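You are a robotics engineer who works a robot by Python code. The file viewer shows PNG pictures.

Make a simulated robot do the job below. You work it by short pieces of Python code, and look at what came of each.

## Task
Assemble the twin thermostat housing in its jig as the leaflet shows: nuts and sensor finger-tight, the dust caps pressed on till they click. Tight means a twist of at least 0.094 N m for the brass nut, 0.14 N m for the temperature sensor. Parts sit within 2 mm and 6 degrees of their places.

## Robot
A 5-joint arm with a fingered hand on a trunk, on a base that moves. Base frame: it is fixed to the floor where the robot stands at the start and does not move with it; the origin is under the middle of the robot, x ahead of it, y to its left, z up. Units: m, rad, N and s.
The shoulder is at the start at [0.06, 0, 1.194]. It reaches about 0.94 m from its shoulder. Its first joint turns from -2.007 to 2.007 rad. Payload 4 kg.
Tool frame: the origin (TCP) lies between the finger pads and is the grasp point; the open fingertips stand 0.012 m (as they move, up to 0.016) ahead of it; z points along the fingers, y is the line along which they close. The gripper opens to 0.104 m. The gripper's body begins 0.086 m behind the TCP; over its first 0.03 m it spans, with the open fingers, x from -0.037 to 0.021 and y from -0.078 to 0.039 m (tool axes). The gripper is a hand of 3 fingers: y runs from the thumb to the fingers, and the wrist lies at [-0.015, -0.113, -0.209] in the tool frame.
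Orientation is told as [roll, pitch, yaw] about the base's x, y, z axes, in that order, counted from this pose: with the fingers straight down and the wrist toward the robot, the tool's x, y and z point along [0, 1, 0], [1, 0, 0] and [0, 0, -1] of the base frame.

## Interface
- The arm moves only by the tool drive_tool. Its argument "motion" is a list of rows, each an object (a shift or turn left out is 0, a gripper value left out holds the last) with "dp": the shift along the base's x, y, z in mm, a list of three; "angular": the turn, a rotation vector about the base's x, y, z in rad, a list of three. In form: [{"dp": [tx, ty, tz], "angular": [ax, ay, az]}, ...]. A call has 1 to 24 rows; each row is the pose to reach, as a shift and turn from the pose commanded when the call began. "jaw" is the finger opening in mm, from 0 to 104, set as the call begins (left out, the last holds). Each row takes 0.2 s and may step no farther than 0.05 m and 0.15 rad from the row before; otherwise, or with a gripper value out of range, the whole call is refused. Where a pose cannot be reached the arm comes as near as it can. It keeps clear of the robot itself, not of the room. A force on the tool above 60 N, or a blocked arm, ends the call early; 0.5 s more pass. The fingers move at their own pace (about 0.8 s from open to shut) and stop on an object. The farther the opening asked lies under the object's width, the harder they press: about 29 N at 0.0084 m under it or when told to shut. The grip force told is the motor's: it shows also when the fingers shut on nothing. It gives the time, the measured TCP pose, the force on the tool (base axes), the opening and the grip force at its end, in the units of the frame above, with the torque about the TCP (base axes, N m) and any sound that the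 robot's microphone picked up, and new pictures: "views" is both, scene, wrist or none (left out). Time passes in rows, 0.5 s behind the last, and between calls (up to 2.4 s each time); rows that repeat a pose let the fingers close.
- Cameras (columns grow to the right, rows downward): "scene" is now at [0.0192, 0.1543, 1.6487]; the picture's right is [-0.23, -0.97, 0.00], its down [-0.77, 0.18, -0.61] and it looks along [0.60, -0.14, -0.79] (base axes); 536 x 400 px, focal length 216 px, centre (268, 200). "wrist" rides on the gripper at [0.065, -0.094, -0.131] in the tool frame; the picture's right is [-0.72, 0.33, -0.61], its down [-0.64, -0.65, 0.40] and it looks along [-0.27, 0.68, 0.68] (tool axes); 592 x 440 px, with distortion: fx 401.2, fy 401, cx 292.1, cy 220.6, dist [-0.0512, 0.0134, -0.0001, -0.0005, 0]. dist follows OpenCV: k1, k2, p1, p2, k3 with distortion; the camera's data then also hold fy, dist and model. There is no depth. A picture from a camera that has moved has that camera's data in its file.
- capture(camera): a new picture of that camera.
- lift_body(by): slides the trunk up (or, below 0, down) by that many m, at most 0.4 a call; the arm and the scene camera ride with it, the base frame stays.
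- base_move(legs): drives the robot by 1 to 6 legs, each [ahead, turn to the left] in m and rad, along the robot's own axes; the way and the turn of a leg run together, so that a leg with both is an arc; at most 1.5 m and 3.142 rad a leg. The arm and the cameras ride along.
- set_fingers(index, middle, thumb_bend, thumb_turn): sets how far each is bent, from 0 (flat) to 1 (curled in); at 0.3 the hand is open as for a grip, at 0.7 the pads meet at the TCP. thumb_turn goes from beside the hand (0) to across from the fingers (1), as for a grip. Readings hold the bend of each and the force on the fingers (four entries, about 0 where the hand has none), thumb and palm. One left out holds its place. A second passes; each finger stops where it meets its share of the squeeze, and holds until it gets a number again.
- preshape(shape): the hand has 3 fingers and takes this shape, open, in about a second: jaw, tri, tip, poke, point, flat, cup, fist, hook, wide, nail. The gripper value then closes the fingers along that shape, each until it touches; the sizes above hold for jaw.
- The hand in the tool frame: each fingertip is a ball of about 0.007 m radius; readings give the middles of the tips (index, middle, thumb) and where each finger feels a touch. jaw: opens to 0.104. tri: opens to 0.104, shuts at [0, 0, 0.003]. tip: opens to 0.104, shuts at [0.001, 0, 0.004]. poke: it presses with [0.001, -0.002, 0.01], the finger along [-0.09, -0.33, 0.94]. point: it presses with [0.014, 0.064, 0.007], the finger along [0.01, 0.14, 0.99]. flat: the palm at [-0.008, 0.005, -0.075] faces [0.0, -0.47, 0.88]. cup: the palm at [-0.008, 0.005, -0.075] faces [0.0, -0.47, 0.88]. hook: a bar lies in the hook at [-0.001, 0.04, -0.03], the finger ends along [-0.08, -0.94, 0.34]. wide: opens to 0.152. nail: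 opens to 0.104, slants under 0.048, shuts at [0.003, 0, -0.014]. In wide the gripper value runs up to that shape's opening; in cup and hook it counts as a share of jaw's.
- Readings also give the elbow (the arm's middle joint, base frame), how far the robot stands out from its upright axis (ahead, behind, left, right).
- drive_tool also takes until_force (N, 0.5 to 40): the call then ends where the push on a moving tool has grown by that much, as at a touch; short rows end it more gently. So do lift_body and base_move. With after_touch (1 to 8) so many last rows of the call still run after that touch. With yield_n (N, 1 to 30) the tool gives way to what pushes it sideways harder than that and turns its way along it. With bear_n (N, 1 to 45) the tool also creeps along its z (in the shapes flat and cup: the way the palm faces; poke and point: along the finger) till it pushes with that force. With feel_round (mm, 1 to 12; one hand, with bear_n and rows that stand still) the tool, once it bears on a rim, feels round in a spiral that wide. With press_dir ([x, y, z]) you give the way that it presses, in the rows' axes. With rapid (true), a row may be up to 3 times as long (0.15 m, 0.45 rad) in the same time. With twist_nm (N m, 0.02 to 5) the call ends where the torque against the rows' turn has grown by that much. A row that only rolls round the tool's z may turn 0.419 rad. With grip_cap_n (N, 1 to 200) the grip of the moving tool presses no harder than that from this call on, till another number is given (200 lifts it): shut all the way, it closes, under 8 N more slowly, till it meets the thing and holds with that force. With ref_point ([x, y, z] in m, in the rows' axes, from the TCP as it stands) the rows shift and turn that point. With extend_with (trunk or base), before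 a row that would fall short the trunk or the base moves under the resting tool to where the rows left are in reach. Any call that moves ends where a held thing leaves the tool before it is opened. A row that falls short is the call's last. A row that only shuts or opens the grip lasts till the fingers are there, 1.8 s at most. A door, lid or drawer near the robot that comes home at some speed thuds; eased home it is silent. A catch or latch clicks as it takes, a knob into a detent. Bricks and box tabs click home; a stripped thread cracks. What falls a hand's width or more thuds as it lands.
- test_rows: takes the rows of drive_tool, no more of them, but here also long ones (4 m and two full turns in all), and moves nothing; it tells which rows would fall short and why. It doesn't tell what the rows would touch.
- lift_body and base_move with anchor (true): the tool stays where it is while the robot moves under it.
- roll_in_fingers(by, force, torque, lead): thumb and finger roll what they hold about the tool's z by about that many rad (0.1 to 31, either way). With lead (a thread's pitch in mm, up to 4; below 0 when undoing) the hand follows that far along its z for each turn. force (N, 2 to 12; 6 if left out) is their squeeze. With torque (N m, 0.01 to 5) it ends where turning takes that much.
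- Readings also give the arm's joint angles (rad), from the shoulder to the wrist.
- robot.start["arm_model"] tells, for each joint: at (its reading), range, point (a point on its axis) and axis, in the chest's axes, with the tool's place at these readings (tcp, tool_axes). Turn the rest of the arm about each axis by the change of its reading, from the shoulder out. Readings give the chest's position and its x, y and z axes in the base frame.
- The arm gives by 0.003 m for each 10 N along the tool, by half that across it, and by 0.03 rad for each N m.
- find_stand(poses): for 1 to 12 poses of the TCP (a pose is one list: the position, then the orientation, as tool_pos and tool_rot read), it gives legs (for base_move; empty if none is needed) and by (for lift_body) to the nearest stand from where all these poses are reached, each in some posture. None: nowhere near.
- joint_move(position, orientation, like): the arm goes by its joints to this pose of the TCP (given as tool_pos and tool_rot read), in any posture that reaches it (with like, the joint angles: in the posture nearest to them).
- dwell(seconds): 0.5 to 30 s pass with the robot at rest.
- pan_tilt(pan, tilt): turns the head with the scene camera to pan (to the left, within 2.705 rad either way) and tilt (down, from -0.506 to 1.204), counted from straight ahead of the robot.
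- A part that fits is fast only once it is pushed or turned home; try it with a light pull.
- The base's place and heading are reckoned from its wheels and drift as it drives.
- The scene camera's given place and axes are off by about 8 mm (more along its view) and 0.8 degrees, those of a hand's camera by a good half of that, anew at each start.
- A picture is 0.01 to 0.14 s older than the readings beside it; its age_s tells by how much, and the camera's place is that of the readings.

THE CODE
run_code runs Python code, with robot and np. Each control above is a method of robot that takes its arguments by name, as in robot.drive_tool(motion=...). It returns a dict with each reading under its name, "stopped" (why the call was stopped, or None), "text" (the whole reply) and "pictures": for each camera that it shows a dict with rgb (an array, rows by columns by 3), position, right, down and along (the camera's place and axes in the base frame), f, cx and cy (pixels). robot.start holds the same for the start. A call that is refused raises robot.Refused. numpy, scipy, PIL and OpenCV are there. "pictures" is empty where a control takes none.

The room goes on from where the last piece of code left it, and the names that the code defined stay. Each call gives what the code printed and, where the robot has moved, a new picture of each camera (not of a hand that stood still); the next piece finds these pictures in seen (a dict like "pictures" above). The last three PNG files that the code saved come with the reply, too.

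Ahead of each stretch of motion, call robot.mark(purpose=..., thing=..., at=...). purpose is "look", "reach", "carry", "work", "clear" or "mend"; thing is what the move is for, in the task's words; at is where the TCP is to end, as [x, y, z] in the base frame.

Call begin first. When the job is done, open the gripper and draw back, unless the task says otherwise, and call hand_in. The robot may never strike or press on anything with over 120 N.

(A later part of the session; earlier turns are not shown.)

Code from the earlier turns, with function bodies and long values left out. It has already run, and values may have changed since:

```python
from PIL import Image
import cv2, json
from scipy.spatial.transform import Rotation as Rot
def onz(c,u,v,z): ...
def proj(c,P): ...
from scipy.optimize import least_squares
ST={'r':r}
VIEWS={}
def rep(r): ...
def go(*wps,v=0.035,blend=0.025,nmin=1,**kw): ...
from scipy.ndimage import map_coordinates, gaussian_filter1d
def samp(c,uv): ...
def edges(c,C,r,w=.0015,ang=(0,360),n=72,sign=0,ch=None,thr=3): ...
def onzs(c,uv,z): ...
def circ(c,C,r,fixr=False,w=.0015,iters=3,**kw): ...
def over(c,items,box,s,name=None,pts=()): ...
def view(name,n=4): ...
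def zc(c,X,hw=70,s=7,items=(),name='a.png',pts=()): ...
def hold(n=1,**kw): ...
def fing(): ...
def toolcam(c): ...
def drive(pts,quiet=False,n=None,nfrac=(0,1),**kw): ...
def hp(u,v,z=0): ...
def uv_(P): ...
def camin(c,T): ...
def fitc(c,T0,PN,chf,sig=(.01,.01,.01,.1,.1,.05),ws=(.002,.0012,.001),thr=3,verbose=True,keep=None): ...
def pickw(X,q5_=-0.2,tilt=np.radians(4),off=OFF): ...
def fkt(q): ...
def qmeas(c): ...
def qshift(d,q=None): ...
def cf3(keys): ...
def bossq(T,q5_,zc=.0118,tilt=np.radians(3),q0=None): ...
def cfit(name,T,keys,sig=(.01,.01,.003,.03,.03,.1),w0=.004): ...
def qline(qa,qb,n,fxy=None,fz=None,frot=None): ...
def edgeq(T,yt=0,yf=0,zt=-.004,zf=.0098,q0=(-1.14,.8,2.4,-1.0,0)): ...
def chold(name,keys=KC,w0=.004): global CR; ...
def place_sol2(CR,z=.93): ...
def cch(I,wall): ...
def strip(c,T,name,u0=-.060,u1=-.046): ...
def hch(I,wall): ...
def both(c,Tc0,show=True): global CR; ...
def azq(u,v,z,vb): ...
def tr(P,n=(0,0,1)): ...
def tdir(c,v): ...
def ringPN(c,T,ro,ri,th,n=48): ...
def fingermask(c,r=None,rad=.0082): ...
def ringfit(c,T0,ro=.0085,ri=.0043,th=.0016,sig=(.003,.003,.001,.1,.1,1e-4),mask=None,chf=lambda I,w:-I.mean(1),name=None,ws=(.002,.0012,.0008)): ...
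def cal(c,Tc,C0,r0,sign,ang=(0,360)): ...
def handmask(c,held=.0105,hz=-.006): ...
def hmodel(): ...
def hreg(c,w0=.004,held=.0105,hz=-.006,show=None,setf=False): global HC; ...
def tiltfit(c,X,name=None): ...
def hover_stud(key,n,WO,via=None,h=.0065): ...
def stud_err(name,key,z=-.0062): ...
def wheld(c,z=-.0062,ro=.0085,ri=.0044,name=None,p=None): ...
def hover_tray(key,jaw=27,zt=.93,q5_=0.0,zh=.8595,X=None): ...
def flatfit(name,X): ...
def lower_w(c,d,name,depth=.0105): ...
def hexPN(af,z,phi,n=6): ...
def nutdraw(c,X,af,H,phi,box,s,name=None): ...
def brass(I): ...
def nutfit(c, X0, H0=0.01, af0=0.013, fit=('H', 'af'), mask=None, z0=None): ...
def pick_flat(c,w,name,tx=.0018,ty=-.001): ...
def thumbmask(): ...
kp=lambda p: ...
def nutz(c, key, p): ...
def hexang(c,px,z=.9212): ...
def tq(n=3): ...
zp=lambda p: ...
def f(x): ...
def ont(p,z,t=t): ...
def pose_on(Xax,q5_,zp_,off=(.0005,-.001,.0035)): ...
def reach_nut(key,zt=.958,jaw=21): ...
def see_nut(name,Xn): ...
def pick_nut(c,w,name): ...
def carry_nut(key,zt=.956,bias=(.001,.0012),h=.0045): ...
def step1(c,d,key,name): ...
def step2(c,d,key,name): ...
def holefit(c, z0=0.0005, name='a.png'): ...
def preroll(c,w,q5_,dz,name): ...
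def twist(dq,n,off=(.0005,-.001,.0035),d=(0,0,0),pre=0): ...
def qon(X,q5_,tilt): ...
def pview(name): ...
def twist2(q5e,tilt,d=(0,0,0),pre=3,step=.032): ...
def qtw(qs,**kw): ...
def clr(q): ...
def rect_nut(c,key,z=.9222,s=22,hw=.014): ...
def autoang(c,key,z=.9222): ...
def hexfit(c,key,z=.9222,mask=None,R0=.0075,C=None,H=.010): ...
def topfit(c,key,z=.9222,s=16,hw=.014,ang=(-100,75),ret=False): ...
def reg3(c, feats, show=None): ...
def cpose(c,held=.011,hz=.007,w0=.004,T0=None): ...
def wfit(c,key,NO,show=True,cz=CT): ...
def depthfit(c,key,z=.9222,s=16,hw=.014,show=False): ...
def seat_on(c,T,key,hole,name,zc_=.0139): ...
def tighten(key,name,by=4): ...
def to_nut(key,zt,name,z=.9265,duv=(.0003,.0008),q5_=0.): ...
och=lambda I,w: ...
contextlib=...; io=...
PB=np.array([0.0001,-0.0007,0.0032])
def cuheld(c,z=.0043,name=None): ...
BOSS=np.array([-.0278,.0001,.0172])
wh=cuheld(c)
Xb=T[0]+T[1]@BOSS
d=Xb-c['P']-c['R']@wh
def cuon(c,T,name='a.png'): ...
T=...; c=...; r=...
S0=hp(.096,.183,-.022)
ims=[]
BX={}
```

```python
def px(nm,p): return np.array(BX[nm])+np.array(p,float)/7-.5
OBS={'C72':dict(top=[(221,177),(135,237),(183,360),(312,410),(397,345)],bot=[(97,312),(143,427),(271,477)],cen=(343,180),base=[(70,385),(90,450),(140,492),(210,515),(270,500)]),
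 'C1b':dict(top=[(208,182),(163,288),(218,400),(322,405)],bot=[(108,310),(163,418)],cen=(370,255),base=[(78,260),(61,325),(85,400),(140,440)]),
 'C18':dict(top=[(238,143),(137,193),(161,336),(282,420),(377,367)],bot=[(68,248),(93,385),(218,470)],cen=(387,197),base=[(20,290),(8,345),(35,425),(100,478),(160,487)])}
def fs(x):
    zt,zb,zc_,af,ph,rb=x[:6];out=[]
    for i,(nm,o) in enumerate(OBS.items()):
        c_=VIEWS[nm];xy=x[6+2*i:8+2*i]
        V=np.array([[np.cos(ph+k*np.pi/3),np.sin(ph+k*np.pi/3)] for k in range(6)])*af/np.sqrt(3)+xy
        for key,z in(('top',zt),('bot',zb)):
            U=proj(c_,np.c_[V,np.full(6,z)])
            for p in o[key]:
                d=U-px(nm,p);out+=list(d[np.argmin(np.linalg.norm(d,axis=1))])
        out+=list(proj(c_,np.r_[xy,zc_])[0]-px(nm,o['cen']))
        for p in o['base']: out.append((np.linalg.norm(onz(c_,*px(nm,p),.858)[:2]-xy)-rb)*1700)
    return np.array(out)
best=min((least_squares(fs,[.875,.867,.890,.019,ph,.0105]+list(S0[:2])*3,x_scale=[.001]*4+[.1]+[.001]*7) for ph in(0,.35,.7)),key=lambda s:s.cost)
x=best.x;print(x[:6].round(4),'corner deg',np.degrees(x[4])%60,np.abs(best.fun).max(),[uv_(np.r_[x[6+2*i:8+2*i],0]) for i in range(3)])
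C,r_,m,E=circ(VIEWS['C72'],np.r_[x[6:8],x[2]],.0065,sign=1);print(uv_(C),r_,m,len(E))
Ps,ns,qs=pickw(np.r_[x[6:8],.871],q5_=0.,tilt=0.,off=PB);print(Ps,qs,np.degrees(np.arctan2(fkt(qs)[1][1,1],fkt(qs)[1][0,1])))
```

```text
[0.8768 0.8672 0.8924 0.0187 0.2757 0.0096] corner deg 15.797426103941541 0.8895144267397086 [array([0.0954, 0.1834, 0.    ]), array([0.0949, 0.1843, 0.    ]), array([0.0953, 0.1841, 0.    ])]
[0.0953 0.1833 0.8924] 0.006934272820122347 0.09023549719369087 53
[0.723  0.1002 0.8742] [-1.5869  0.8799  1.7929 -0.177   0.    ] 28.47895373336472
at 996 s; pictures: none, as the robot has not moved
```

```python
THING='temperature sensor'
SX=hp(.0953,.1836,0)[:2]
Ps,ns,qs=pickw(np.r_[SX,.8845],q5_=0.,tilt=np.radians(-2),off=np.array([.0004,-.001,.003]));print(Ps,qs)
robot.mark(purpose='reach',thing='temperature sensor',at=Ps.tolist())
r=go(np.r_[ST['cmd'][:2],.968],np.r_[Ps[:2],.968],Ps+[0,0,.003],v=.028,blend=.025,n=ns,nfrac=(.2,.75),jaw=27);fing()
c=view('E9',6)
def sdraw(c,X,R=np.eye(3),ph=0.,name='a.png',hw=55,s=9,extra=(),pts=()):
    # X: centre of the hex top
    g=dict(c);g['rgb']=255*np.clip(c['rgb']/190,0,1)**.75
    u,v=proj(c,X)[0];x0,y0=int(u-hw),int(v-hw);a=over(g,extra,(x0,y0,x0+2*hw,y0+2*hw),s,pts=pts)
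    th=np.linspace(0,2*np.pi,41)[:-1];P=[]
    for z,r_ in((.0156,.007),(0,.007),(-.0188,.006)): P+=list(np.c_[r_*np.cos(th),r_*np.sin(th),0*th+z])
    for z in(0,-.0097):
        V=np.array([[np.cos(ph+k*np.pi/3)*.0108,np.sin(ph+k*np.pi/3)*.0108,z] for k in range(7)])
        for k in range(6): P+=list(np.linspace(V[k],V[k+1],7))
    for p in (proj(c,X+np.array(P)@R.T)-[x0,y0]+.5)*s: cv2.circle(a,(int(p[0]),int(p[1])),1,(0,255,255),-1)
    Image.fromarray(a).save(name);print('box',x0,y0,s)
sdraw(c,np.r_[SX,.8768],ph=np.radians(15.8))
```

```text
[0.7232 0.1002 0.8875] [-1.5867  0.846   1.8286 -0.2137  0.    ]
t 999.1 P [0.7245, 0.1013, 0.8902] rot [-0.003, -0.031, 0.503] F [-0.1, -0.4, 0.5] T [0.02, -0.02, 0.01] gap 0.0288 g 0.0 joints allow a turn about the tool's z of: [0.0, 0.0]
   fused [0.7246 0.101  0.8906] err [1.4 0.8 0.1]
tips [[0.0004, 0.0199, 0.0034], [-0.009, -0.0039, -0.0466], [0.0, -0.0219, 0.0027]] ff [0.0, 0.0, 0.1, 0.0, 0.0, 0.0] {}
box 208 259 9
at 999 s; pictures: scene, wrist, a.png
```

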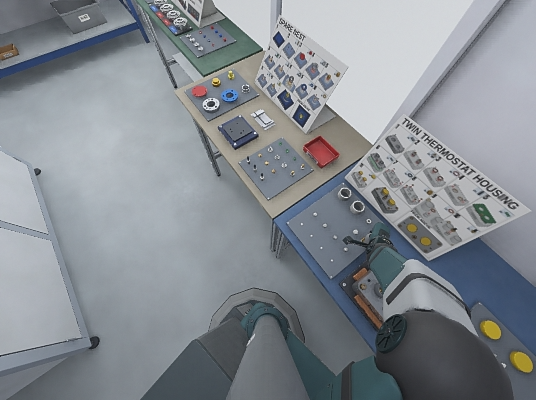

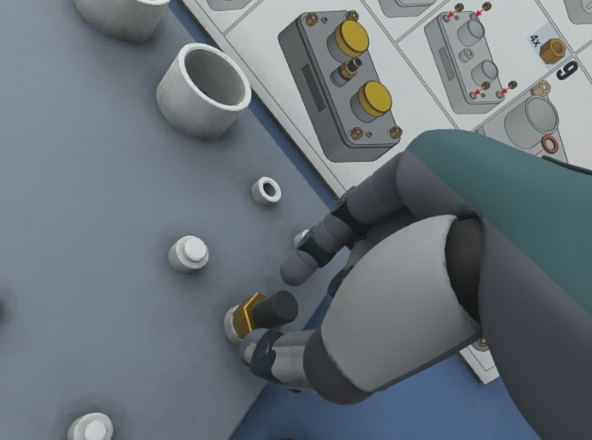

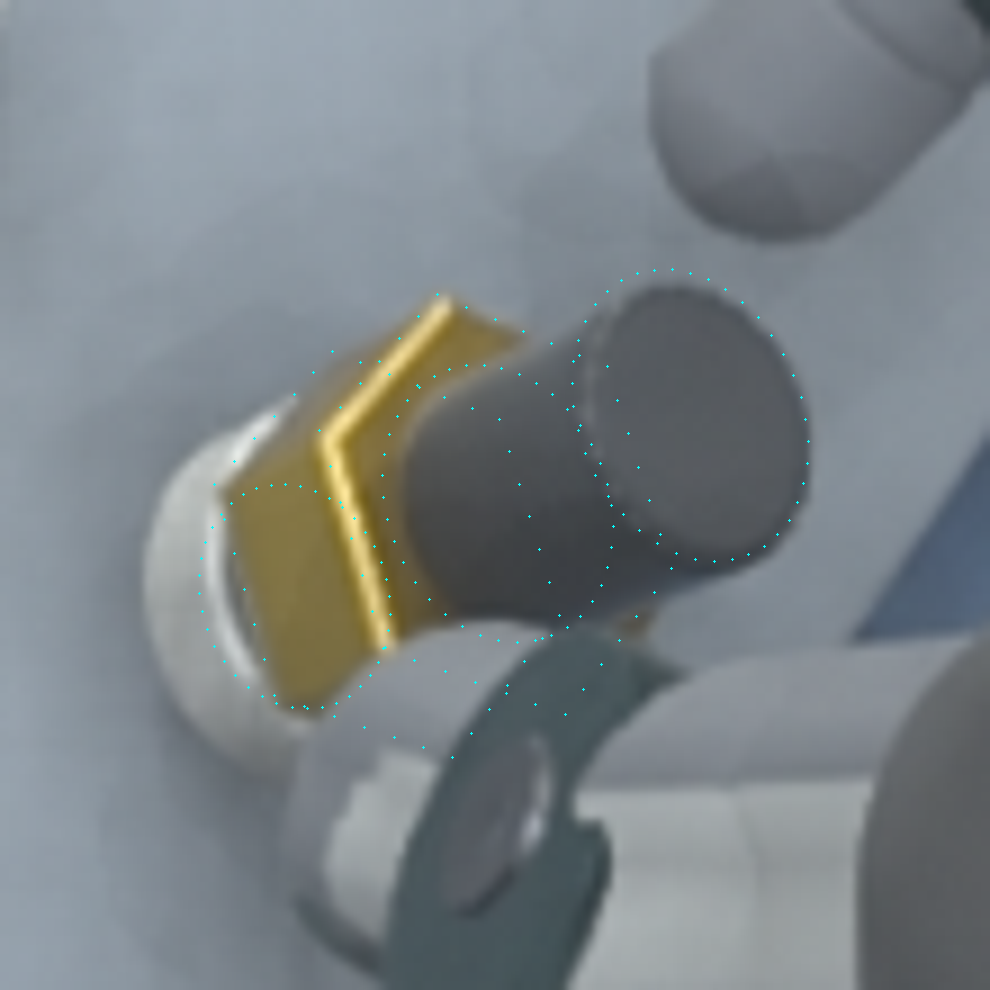

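```python
C,r_,m,E=circ(c,np.r_[SX,.8924],.0067,w=.001,sign=1);print(uv_(C),r_,m,len(E))
Xt=onz(c,208+700/9-.5,259+424/9-.5,.8924);print(uv_(Xt))
G=np.r_[Xt[:2],.8845];w=c['R'].T@(G-c['P']);print('grip point in tool',w.round(4))
d=c['R']@(w-[.0004,-.001,.003]);print(d);a=ST['cmd'].copy()
r=drive([a+d*.6,a+d],quiet=True);rep(r)
c=view('E10',4);Xt2=circ(c,Xt,.0067,w=.0015,sign=1,ang=(-130,60),fixr=True)[0];w=c['R'].T@(np.r_[Xt2[:2],.8845]-c['P']);print('grip point in tool',w.round(4))
sdraw(c,np.r_[Xt2[:2],.8768],ph=np.radians(15.8),name='b.png')
if abs(w[0]-.0004)<.001 and abs(w[1]+.001)<.0013:
    r=hold(4,jaw=0,grip_cap_n=8,quiet=True);rep(r);fing()
    robot.mark(purpose='carry',thing='temperature sensor',at=hp(-.028,.001,.056).tolist())
    a=ST['cmd'].copy();r=drive([a+[0,0,z] for z in(.003,.008,.015,.02)]);fing()
    c=view('E11',6);sdraw(c,c['P']+c['R']@w+[0,0,-.0077],ph=np.radians(15.8))
```

```text
[0.0952 0.183  0.8924] 0.006843334941424934 0.07847322612820375 51
[0.0952 0.183  0.8924]
grip point in tool [-0.0001 -0.0029  0.006 ]
[-0.0013 -0.0013 -0.0031]
t 999.7 P [0.7222, 0.0999, 0.886] rot [-0.005, -0.031, 0.503] F [-0.6, 0.4, 0.7] T [-0.06, 0.02, 0.01] gap 0.0288 g 0.0 joints allow a turn about the tool's z of: [0.0, 0.0]
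grip point in tool [ 0.0008 -0.0014  0.0027]
box 212 254 9
t 1001.8 P [0.7223, 0.0999, 0.8864] rot [-0.005, -0.031, 0.503] F [0.3, 0.6, 0.6] T [0.04, 0.03, -0.02] gap 0.0093 g 8.3 mean force: [0.02, 0.22, 0.33] touch: [[0.0017, 0.0057, 0.0039], -, [0.0008, -0.0076, 0.0026]] joints allow a turn about the tool's z of: [0.0, 0.0]
tips [[0.0008, 0.0098, 0.0039], [-0.0084, -0.0033, -0.0548], [0.0005, -0.0127, 0.002]] ff [6.9, 0.1, 0.0, 0.0, 7.2, 0.0] {'touch': [[0.0017, 0.0057, 0.0039], None, [0.0008, -0.0076, 0.0026]]}
t 1003.0 P [0.7215, 0.1004, 0.9058] rot [-0.005, -0.031, 0.503] F [0.3, 0.5, -0.8] T [0.02, 0.01, 0.02] gap 0.0092 g 7.9 touch: [[0.0008, 0.0061, 0.0036], -, [-0.0003, -0.0075, 0.0021]] joints allow a turn about the tool's z of: [0.0, 0.0]
   fused [0.7217 0.0997 0.9064] err [-0.2  0.8 -1. ]
tips [[0.0005, 0.0111, 0.0046], [-0.0078, -0.0021, -0.0579], [0.0005, -0.0127, 0.002]] ff [7.0, 0.0, 0.0, 0.0, 6.9, 0.0] {'touch': [[0.0008, 0.0061, 0.0036], None, [-0.0003, -0.0075, 0.0021]]}
box 212 254 9
at 1003 s; pictures: scene, wrist, b.png, a.png
```

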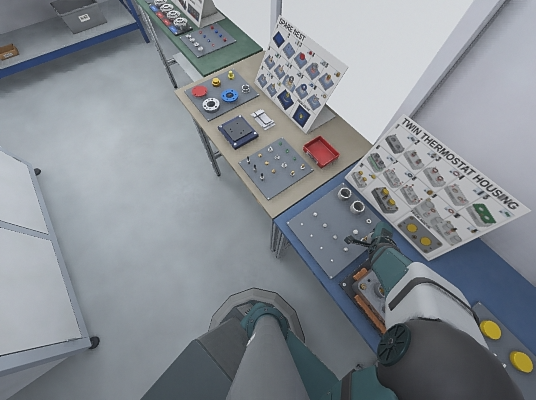

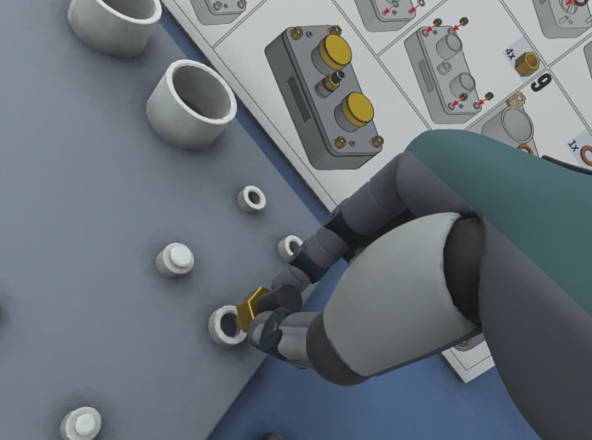

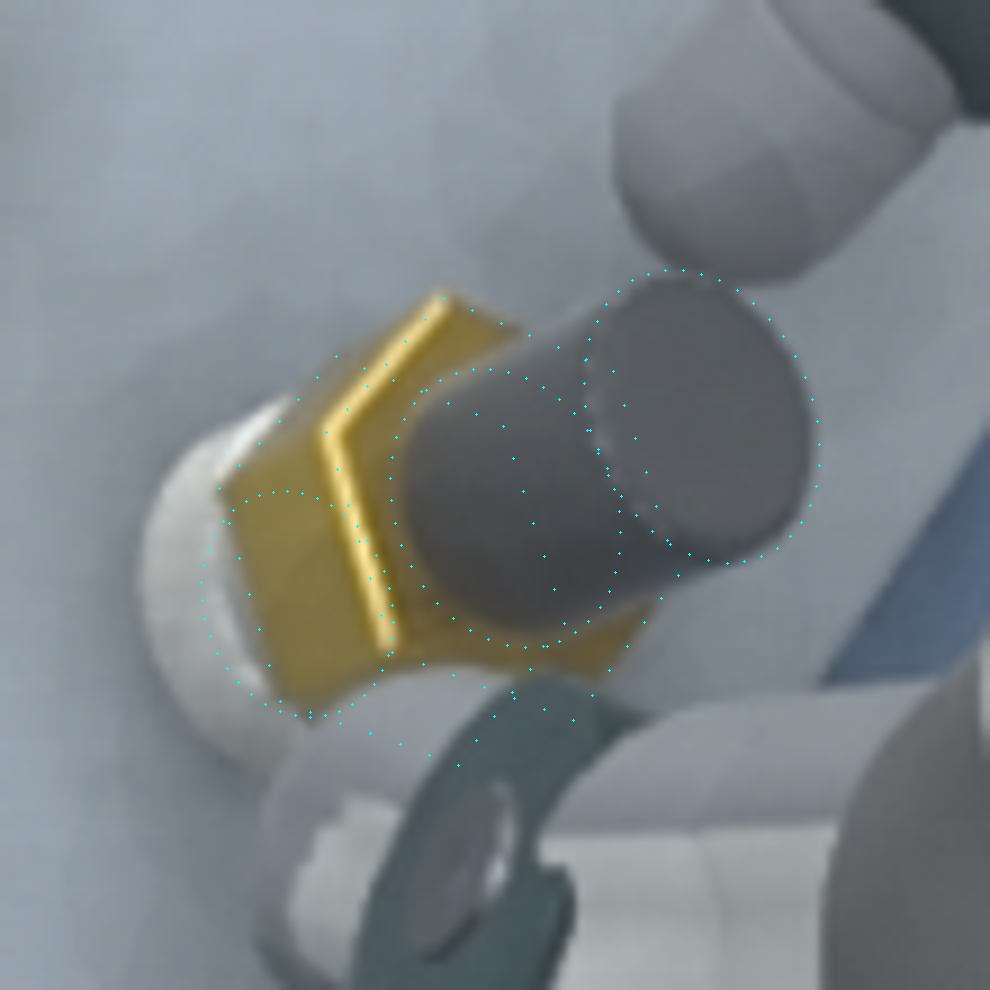

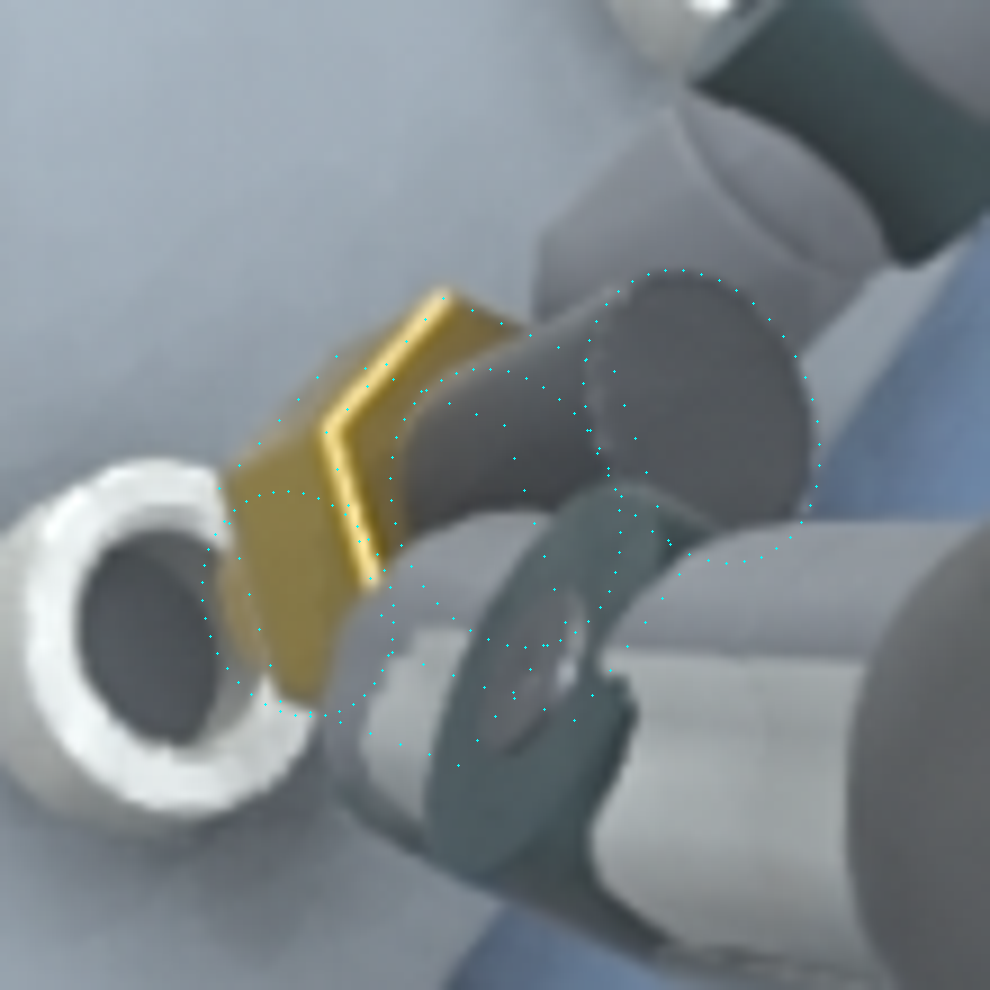

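```python
wS=w.copy();tipT=wS+c['R'].T@[0,0,-.0265];print(tipT)
Xw=hp(-.0281,.0022,.0327)
Pp,np_,qp=pickw(Xw,q5_=0.,tilt=np.radians(-2),off=tipT);print(Pp,qp)
r=go(np.r_[ST['cmd'][:2]*.9+Pp[:2]*.1,.983],np.r_[Pp[:2],.983],Pp,v=.028,blend=.02,n=np_,nfrac=(.2,.75));fing()
c=view('E12',8);T,E=cpose(c,held=.016,hz=.012)
Xb=T[0]+T[1]@BOSS;print('boss in tool',(c['R'].T@(Xb-c['P'])).round(4),uv_(Xb))
Wc=Xb+T[1]@[-.00063,.0013,.0015]
sdraw(c,c['P']+c['R']@wS+[0,0,-.0077],ph=np.radians(15.8)+(r['tool_rot'][2]-.503),extra=[(Wc,.0104),(Wc,.00635)],hw=50,s=12)
g=dict(c);g['rgb']=255*np.clip(c['rgb']/190,0,1)**.75;over(g,[],(212,262,312,352),12,'b.png');None
```

```text
[ 0.0009 -0.0022  0.0292]
[ 0.6523 -0.1081  0.9619] [-1.252   0.4303  2.3672 -0.3366  0.    ]
t 1006.0 P [0.6519, -0.1074, 0.9597] rot [-0.004, -0.029, 0.168] F [0.7, -0.7, 0.1] T [0.02, -0.01, 0.02] gap 0.0092 g 7.9 touch: [[0.0009, 0.0063, 0.0042], -, [0.0006, -0.0083, 0.0025]] joints allow a turn about the tool's z of: [0.0, 0.0]
   fused [ 0.6529 -0.1081  0.9608] err [ 0.6 -0.  -1.1]
tips [[0.0017, 0.0098, 0.0033], [-0.0078, -0.0021, -0.0579], [0.0005, -0.0127, 0.002]] ff [7.0, 0.0, 0.1, 0.0, 6.8, 0.0] {'touch': [[0.0009, 0.0063, 0.0042], None, [0.0006, -0.0083, 0.0025]]}
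fitc [0.19 0.61 0.7 ] [ 0.05 -0.17 -0.41] 193 med px 0.139
{'BL': array([0.0401, 0.0883, 0.9104]), 'FL': array([-0.0381,  0.0888,  0.9102]), 'FR': array([-0.0394, -0.0872,  0.9102]), 'BR': array([ 0.0388, -0.0877,  0.9104])}
boss in tool [ 0.0002 -0.0017  0.0335] [-0.0275  0.0008  0.9274]
box 217 259 12
at 1006 s; pictures: scene, wrist, a.png, b.png
```

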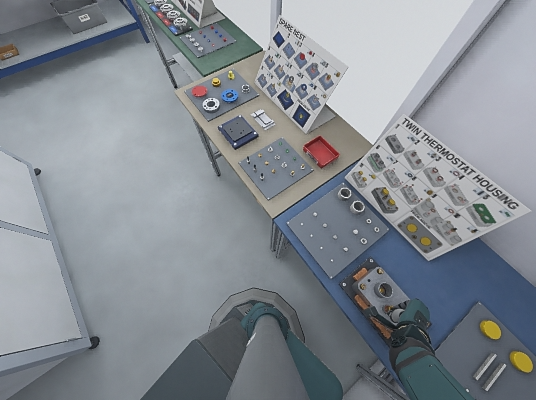

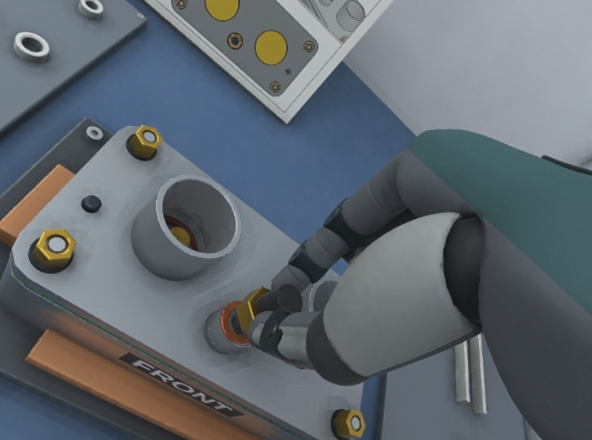

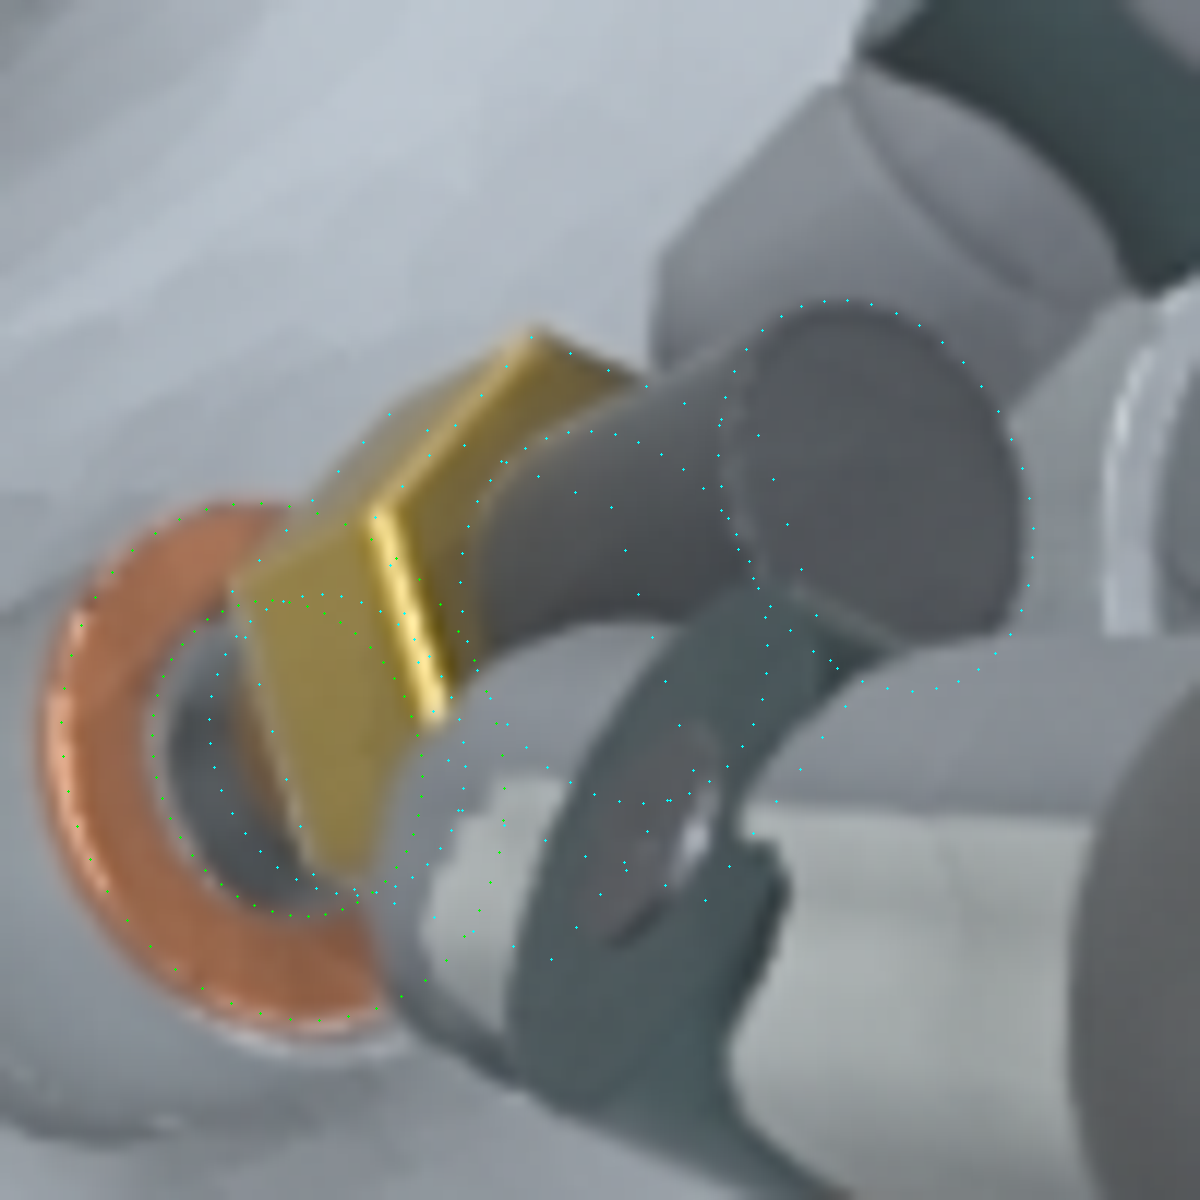

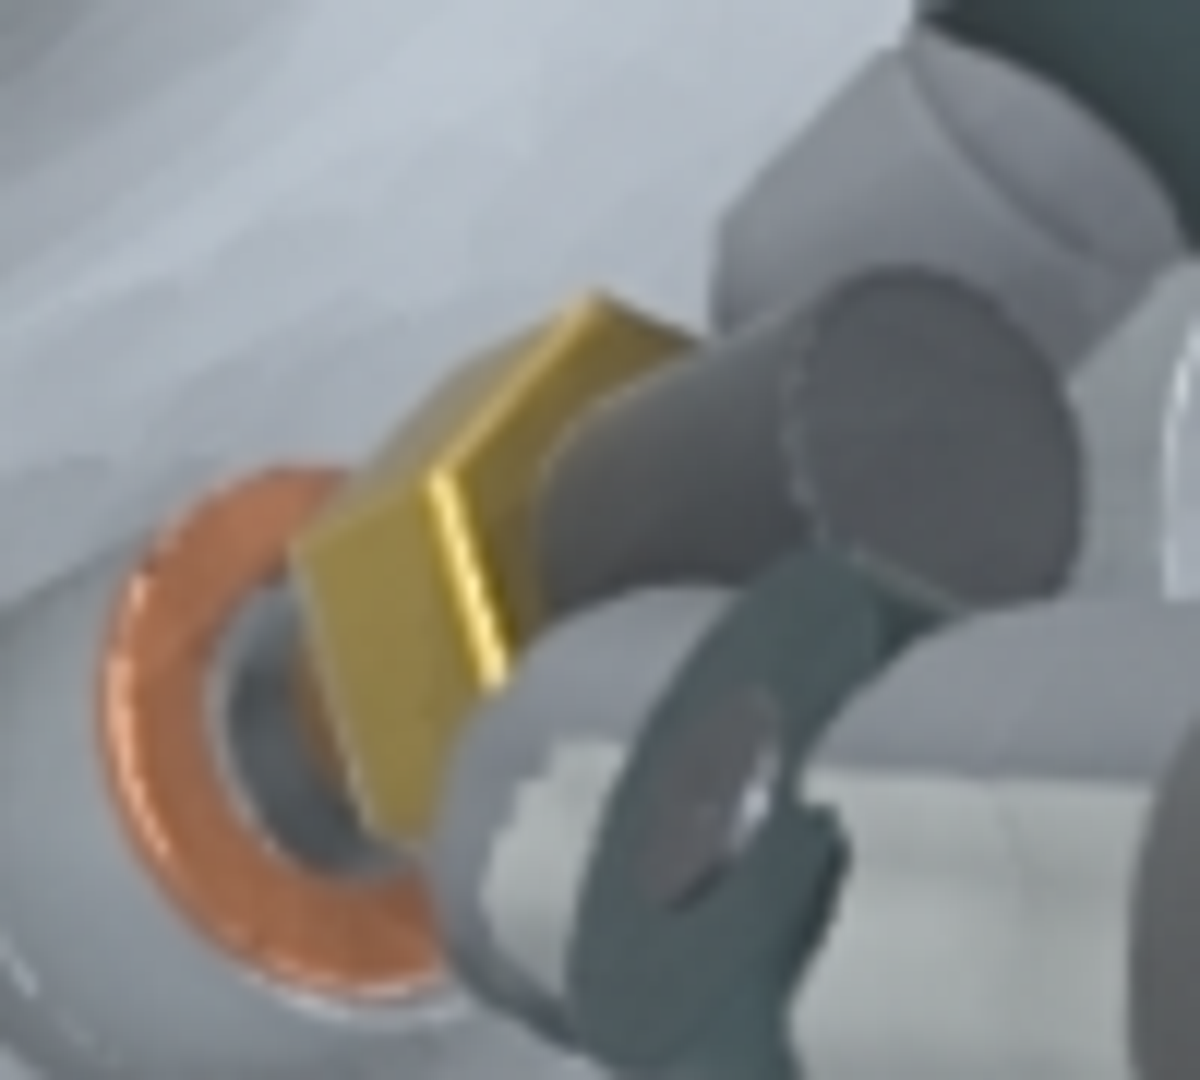

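```python
from scipy.ndimage import map_coordinates
def segedge(c,P0,P1,ch,sign,w=2.,n=9):
    a,b=proj(c,[P0,P1]);t=(b-a)/np.linalg.norm(b-a);nn=np.array([t[1],-t[0]]);out=[];s=np.linspace(-w,w,41)
    for f in np.linspace(0,1,n):
        uv=a+(b-a)*f+s[:,None]*nn;I=samp(c,uv[None])[0];v=ch(I)
        if sign==0: g=gaussian_filter1d(v,3,mode='nearest')
        else: g=sign*gaussian_filter1d(v,4,order=1,mode='nearest')
        j=g.argmax()
        if 1<j<39: out.append(uv[j])
    return np.array(out),nn
def sfit(c,X0,R0,ph,name=None,free=(.003,.003,.0004,.1,.1,.1)):
    # X0 centre of hex top; fits ridge highlights, lower hex edge and plug top
    V=lambda k,z,r=.0108:np.array([np.cos(ph+k*np.pi/3)*r,np.sin(ph+k*np.pi/3)*r,z])
    o=R0.T@(c['position']-X0);k0=int(np.argmax([ (V(k,0)+V(k+1,0))[:2]@o[:2] for k in range(6)]))
    x=np.zeros(6);mk=lambda x:(X0+x[:3],Rot.from_rotvec(x[3:]).as_matrix()@R0)
    br=lambda I:(I[:,1]-I[:,2])/(I.sum(1)+30)*300
    for it in range(3):
        X,R=mk(x);Wd=lambda p:X+R@p;segs=[]
        def add(p,q,ch,sign,f0=.12,f1=.88):
            E,nn=segedge(c,Wd(p+(q-p)*f0),Wd(p+(q-p)*f1),ch,sign,w=2.2 if it==0 else 1.4);segs.append((p,q,E))
        add(V(k0,-.0002,.0106),V(k0+1,-.0002,.0106),lambda I:I[:,0]+I[:,1],0,.1,.6)
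        add(V(k0-1,-.0002,.0106),V(k0,-.0002,.0106),lambda I:I[:,0]+I[:,1]-I[:,2],0,.3,.9)
        add(V(k0,-.0097),V(k0+1,-.0097),br,1,.15,.85)
        add(V(k0,-.0097),V(k0,0),br,-1,.15,.85)
        add(V(k0-2,0),V(k0-1,0),br,1,.6,.92)
        Ec=edges(camin(c,(X,R)),[0,0,.0156],.0068,w=.001,ang=np.degrees(np.arctan2(-o[1],-o[0]))+np.array([-40,85]),n=20,sign=1,thr=1.5)
        def f(x):
            t=camin(c,mk(x));out=[]
            for p,q,E in segs:
                a,b=proj(t,[p,q]);tt=(b-a)/np.linalg.norm(b-a)
                if len(E): out+=list((E-a)@np.array([tt[1],-tt[0]]))
            out+=list((np.linalg.norm(onzs(t,Ec,.0156)[:,:2],axis=1)-.0068)*2000)
            o_=np.array(out)/.25;return np.r_[o_/(1+(o_/2)**2)**.35,x/np.array(free)]
        s=least_squares(f,x,x_scale=[.001]*3+[.02]*3);x=s.x
    X,R=mk(x);print('sfit',(x[:3]*1000).round(2),np.degrees(x[3:]).round(1),'med',np.median(np.abs(s.fun[:-6]))*.25)
    if name: sdraw(c,X,R,ph,name=name,hw=45,s=11,pts=np.vstack([E for _,_,E in segs if len(E)]+[Ec]))
    return X,R
c10=VIEWS['E10'];X10,R10=sfit(c10,np.r_[Xt2[:2],.8768],np.eye(3),np.radians(15.8),name='a.png')
ph12=np.radians(15.8)+(ST['r']['tool_rot'][2]-.503)
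X12,R12=sfit(c,c['P']+c['R']@wS+[0,0,-.0077],np.eye(3),ph12,name='b.png')
print(R10[:,2].round(3),R12[:,2].round(3))
```

```text
sfit [ 0.41  0.06 -0.45] [ 0.6 -0.5 -1.3] med 0.19673765052712264
box 222 264 11
sfit [ 0.51 -0.09 -0.27] [-1.5 -0.5 -1.1] med 0.2110846430282364
box 223 264 11
[-0.008 -0.01   1.   ] [-0.008  0.026  1.   ]
at 1006 s; pictures: a.png, b.png
```

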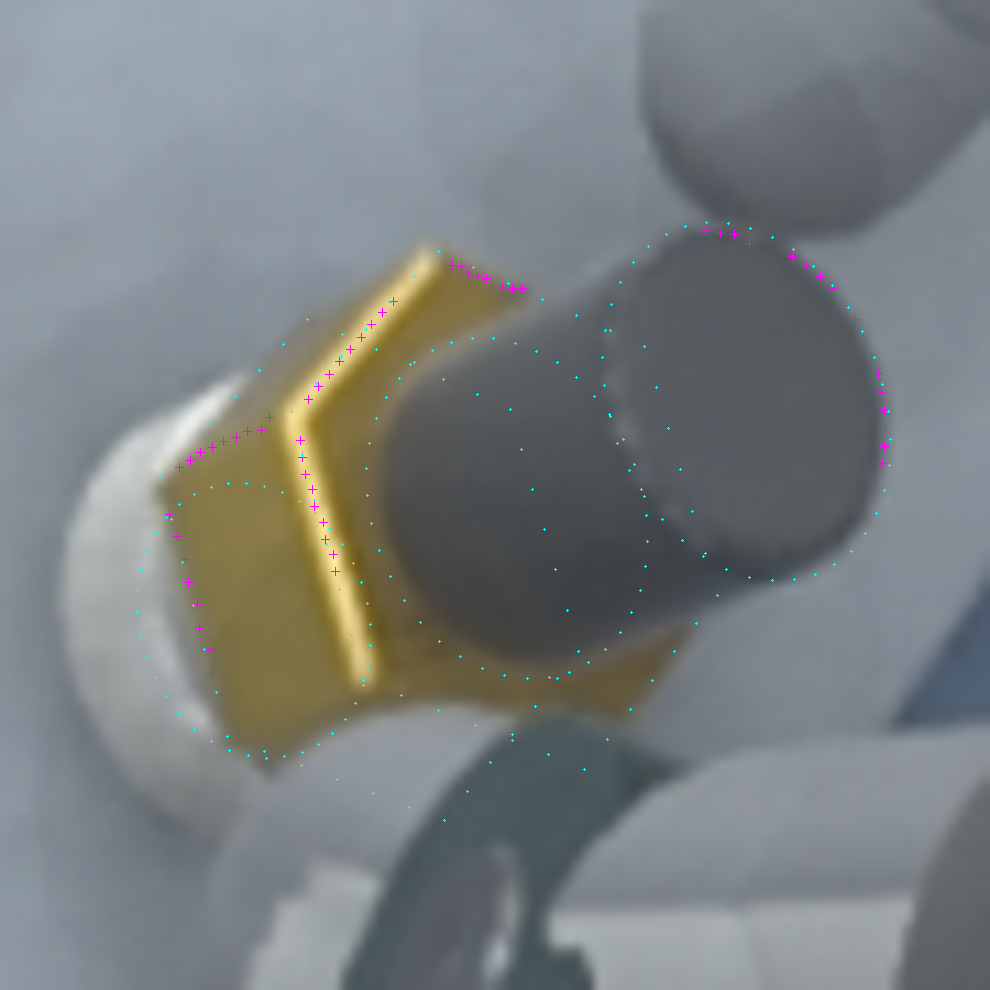

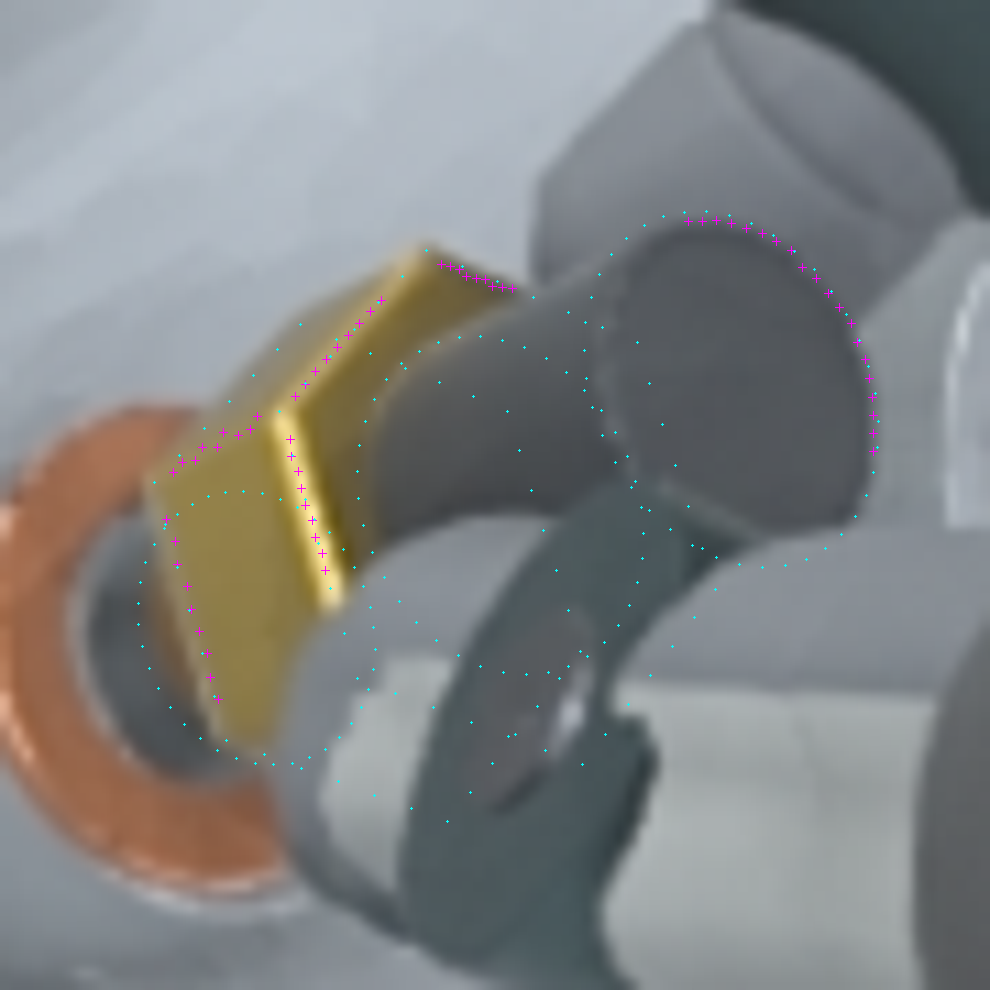

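```python
def wfit(c,T,W0_):
    Xb=T[0]+T[1]@BOSS;W=(np.r_[W0_[:2],Xb[2]+.00075],T[1]);I=c['rgb']
    ab=lambda I,w:(I[:,0]-I[:,1]*1.0)*2
    for ws in((.0015,.001),(.001,.0008)):
        PN=ringPN(c,W,.0104,.00635,.0015,n=72);o=W[1].T@(c['position']-W[0]);o=o[:2]/np.linalg.norm(o[:2]);s=(PN[0][:,:2]@o)/np.linalg.norm(PN[0][:,:2],axis=1)>.15
        W,E=fitc(c,W,(PN[0][s],PN[1][s]),ab,sig=(.003,.003,.00005,.002,.002,1e-4),ws=ws,thr=3,verbose=False)
    print('washer - boss (cover axes, mm)',(T[1].T@(W[0]-Xb)*1000).round(2),len(E));return W[0],E
Wc,Ew=wfit(c,T,Wc)
tipA=X12+R12@[0,0,-.0188];tipB=X12+[0,0,-.0188];tipC=c['P']+c['R']@tipT
for t_ in(tipA,tipB,tipC): print('tip-washer',((t_-Wc)*1000).round(2),'tip-boss',((t_-Xb)*1000).round(2))
g=dict(c);g['rgb']=255*np.clip(c['rgb']/190,0,1)**.75
over(g,[(Wc+[0,0,.00075],.0104),(Wc+[0,0,.00075],.00635),(Xb,.0064,(255,255,0)),(tipA,.0055,(0,255,255))],(212,292,272,352),18,'a.png',pts=Ew);None
```

```text
washer - boss (cover axes, mm) [-0.79  1.46  0.74] 66
tip-washer [ 1.12 -1.2   3.25] tip-boss [-0.03  0.01  3.99]
tip-washer [ 0.96 -0.71  3.24] tip-boss [-0.19  0.5   3.98]
tip-washer [ 0.43 -0.63  3.52] tip-boss [-0.71  0.58  4.26]
at 1006 s; pictures: a.png
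```

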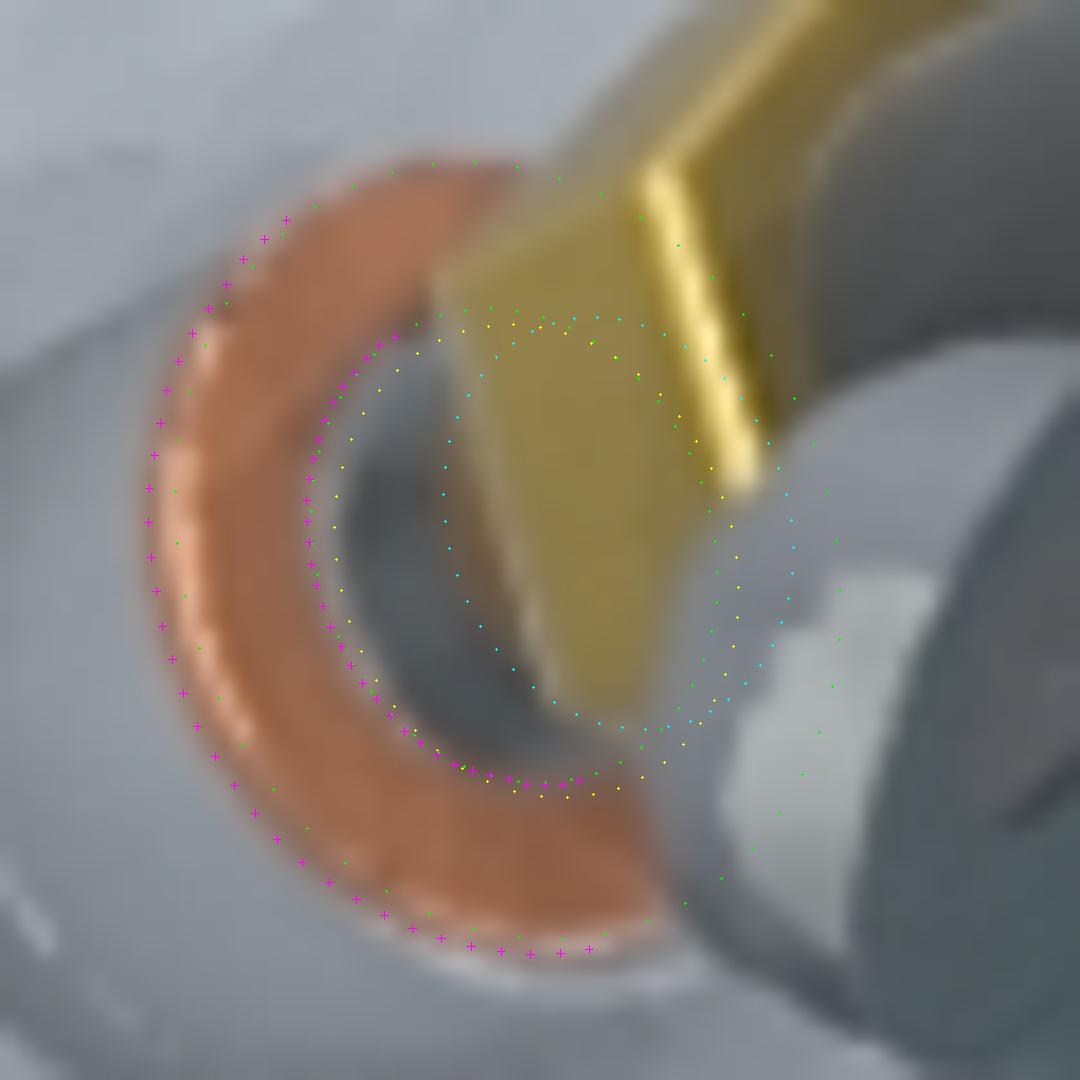

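```python
a=ST['cmd']+[-.0008,.0008,0]
robot.mark(purpose='work',thing='temperature sensor',at=(a+[0,0,-.006]).tolist())
r=drive([a+[0,0,-.0015],a+[0,0,-.003],a+[0,0,-.004],a+[0,0,-.0048]],until_force=2.);fing()
def slook(name,Xg=None,Rg=None,phx=0.):
    global Wc
    c=view(name,8)
    with contextlib.redirect_stdout(io.StringIO()): T,E=cpose(c,held=.016,hz=.012)
    Xb=T[0]+T[1]@BOSS;Wc,Ew=wfit(c,T,Wc)
    X,R=sfit(c,c['P']+c['R']@wS+[0,0,-.0077] if Xg is None else Xg,np.eye(3) if Rg is None else Rg,np.radians(15.8)+(ST['r']['tool_rot'][2]-.503)+phx)
    tip=X+R@[0,0,-.0188];print('axis',R[:,2].round(3),'tip-washer',((tip-Wc)*1000).round(2),'tip-boss',((tip-Xb)*1000).round(2),'hex-boss',((X-Xb)*1000).round(2))
    g=dict(c);g['rgb']=255*np.clip(c['rgb']/190,0,1)**.75
    over(g,[(Xb,.0114,(255,255,0)),(tip,.0055,(0,255,255))],(212,267,312,352),12,'a.png',pts=Ew);return c,T,Xb,X,R
c,T,Xb,X,R=slook('E13')
```

```text
t 1007.0 P [0.6514, -0.1055, 0.9574] rot [-0.004, -0.03, 0.17] F [0.2, -0.3, 0.3] T [0.04, -0.01, -0.01] gap 0.0092 g 8.4 touch: [[0.0007, 0.0056, 0.0039], -, [-0.0001, -0.0085, 0.0033]] joints allow a turn about the tool's z of: [0.0, 0.0]
   fused [ 0.6518 -0.1064  0.9579] err [0.3 0.9 0.7]
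tips [[0.0017, 0.0098, 0.0033], [-0.0078, -0.0021, -0.0579], [0.0005, -0.0127, 0.002]] ff [7.1, 0.1, 0.0, 0.0, 6.7, 0.0] {'touch': [[0.0007, 0.0056, 0.0039], None, [-0.0001, -0.0085, 0.0033]]}
washer - boss (cover axes, mm) [-0.8   1.43  0.73] 57
sfit [ 0.64 -0.15 -0.34] [-1.6 -0.7 -2.3] med 0.18040455450227694
axis [-0.012  0.028  1.   ] tip-washer [ 0.16 -0.02 -0.34] tip-boss [-0.99  1.14  0.4 ] hex-boss [-1.22  1.67 19.19]
at 1007 s; pictures: scene, wrist, a.png
```

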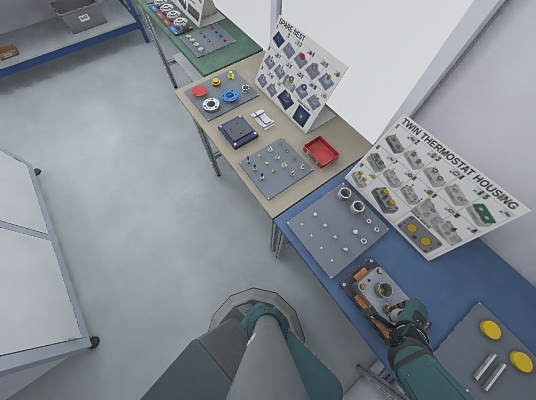

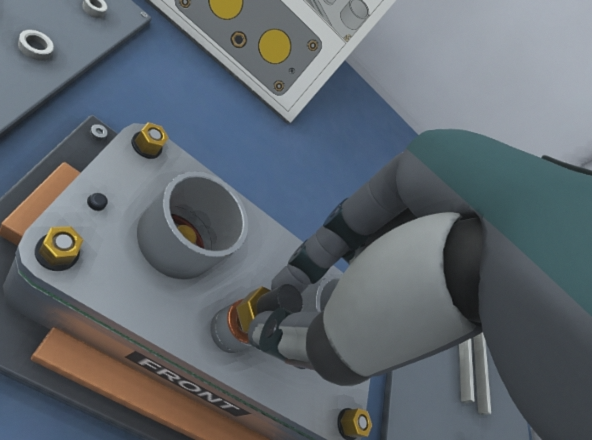

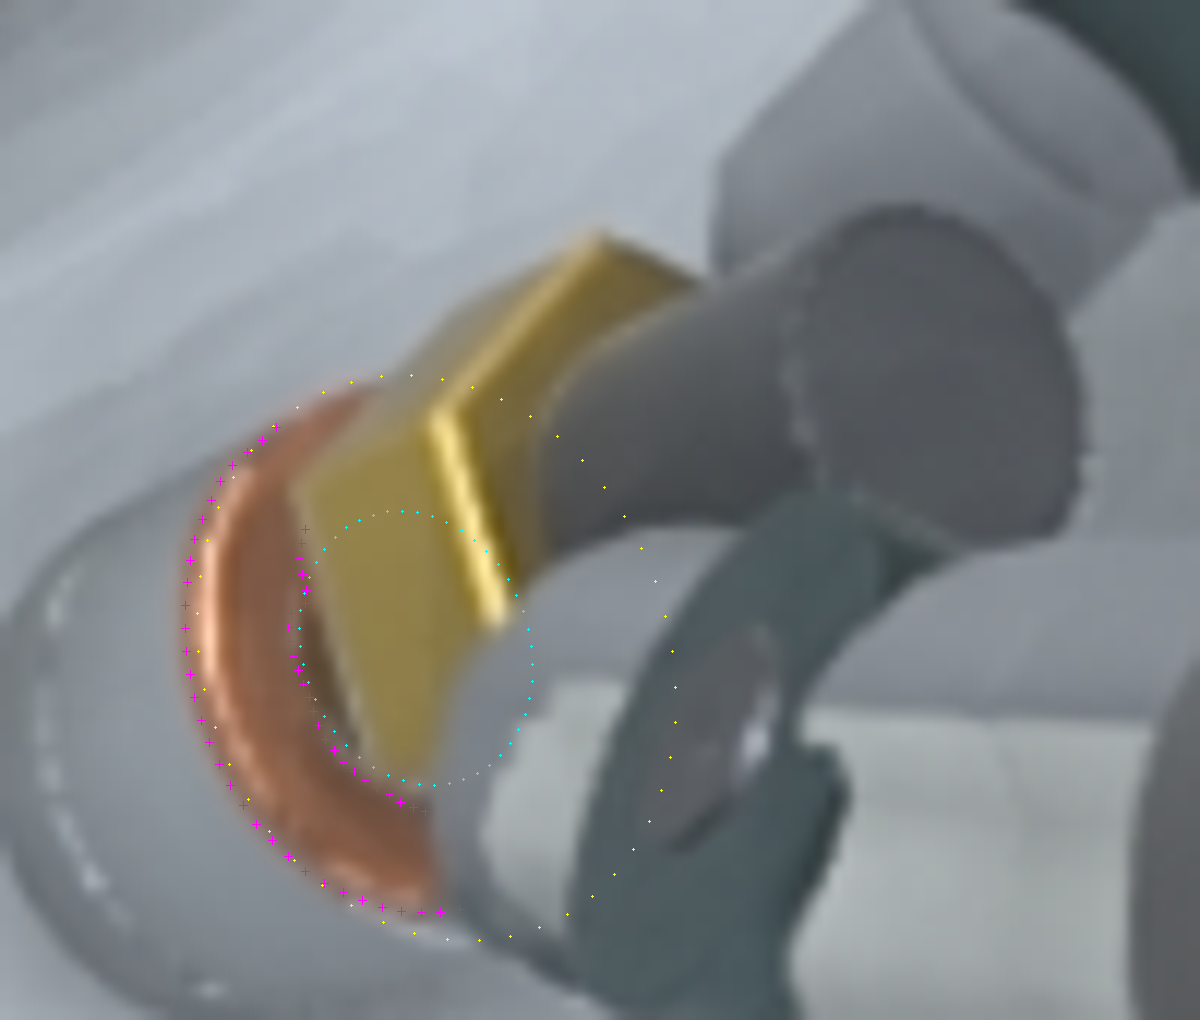

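```python
a=ST['cmd']+[.0010,-.0012,0]
r=drive([ST['cmd']+[.0005,-.0006,-.0003],a+[0,0,-.0006]]+[a+[0,0,-z] for z in(.0015,.0025,.0035,.0045,.0055)],until_force=2.);fing()
c,T,Xb,X,R=slook('E14')
```

```text
t 1008.1 P [0.6527, -0.1074, 0.9565] rot [-0.004, -0.028, 0.168] F [1.7, -2.4, -1.5] T [0.0, 0.0, -0.05] gap 0.009 g 8.0 touch: [[0.0002, 0.0064, 0.0044], -, [-0.0001, -0.0071, 0.0031]] joints allow a turn about the tool's z of: [0.0, 0.0] stopped in row 3: the force on the tool changed by as much as was asked; the commanded pose now lies on the row's line, as far along as the tool got
   fused [ 0.6528 -0.1078  0.957 ] err [0. 0. 0.]
tips [[0.0009, 0.0102, 0.0041], [-0.0078, -0.0021, -0.0579], [0.0005, -0.0127, 0.002]] ff [6.9, 0.0, 0.1, 0.2, 6.4, 0.0] {'touch': [[0.0002, 0.0064, 0.0044], None, [-0.0001, -0.0071, 0.0031]]}
washer - boss (cover axes, mm) [ 0.01 -0.12  0.73] 57
sfit [ 1.08 -0.98 -0.54] [-1.2  0.2 -1.4] med 0.19069033413369607
axis [0.004 0.02  1.   ] tip-washer [ 0.02 -0.66 -1.4 ] tip-boss [ 0.06 -0.77 -0.66] hex-boss [ 0.14 -0.38 18.13]
at 1008 s; pictures: scene, wrist, a.png
```

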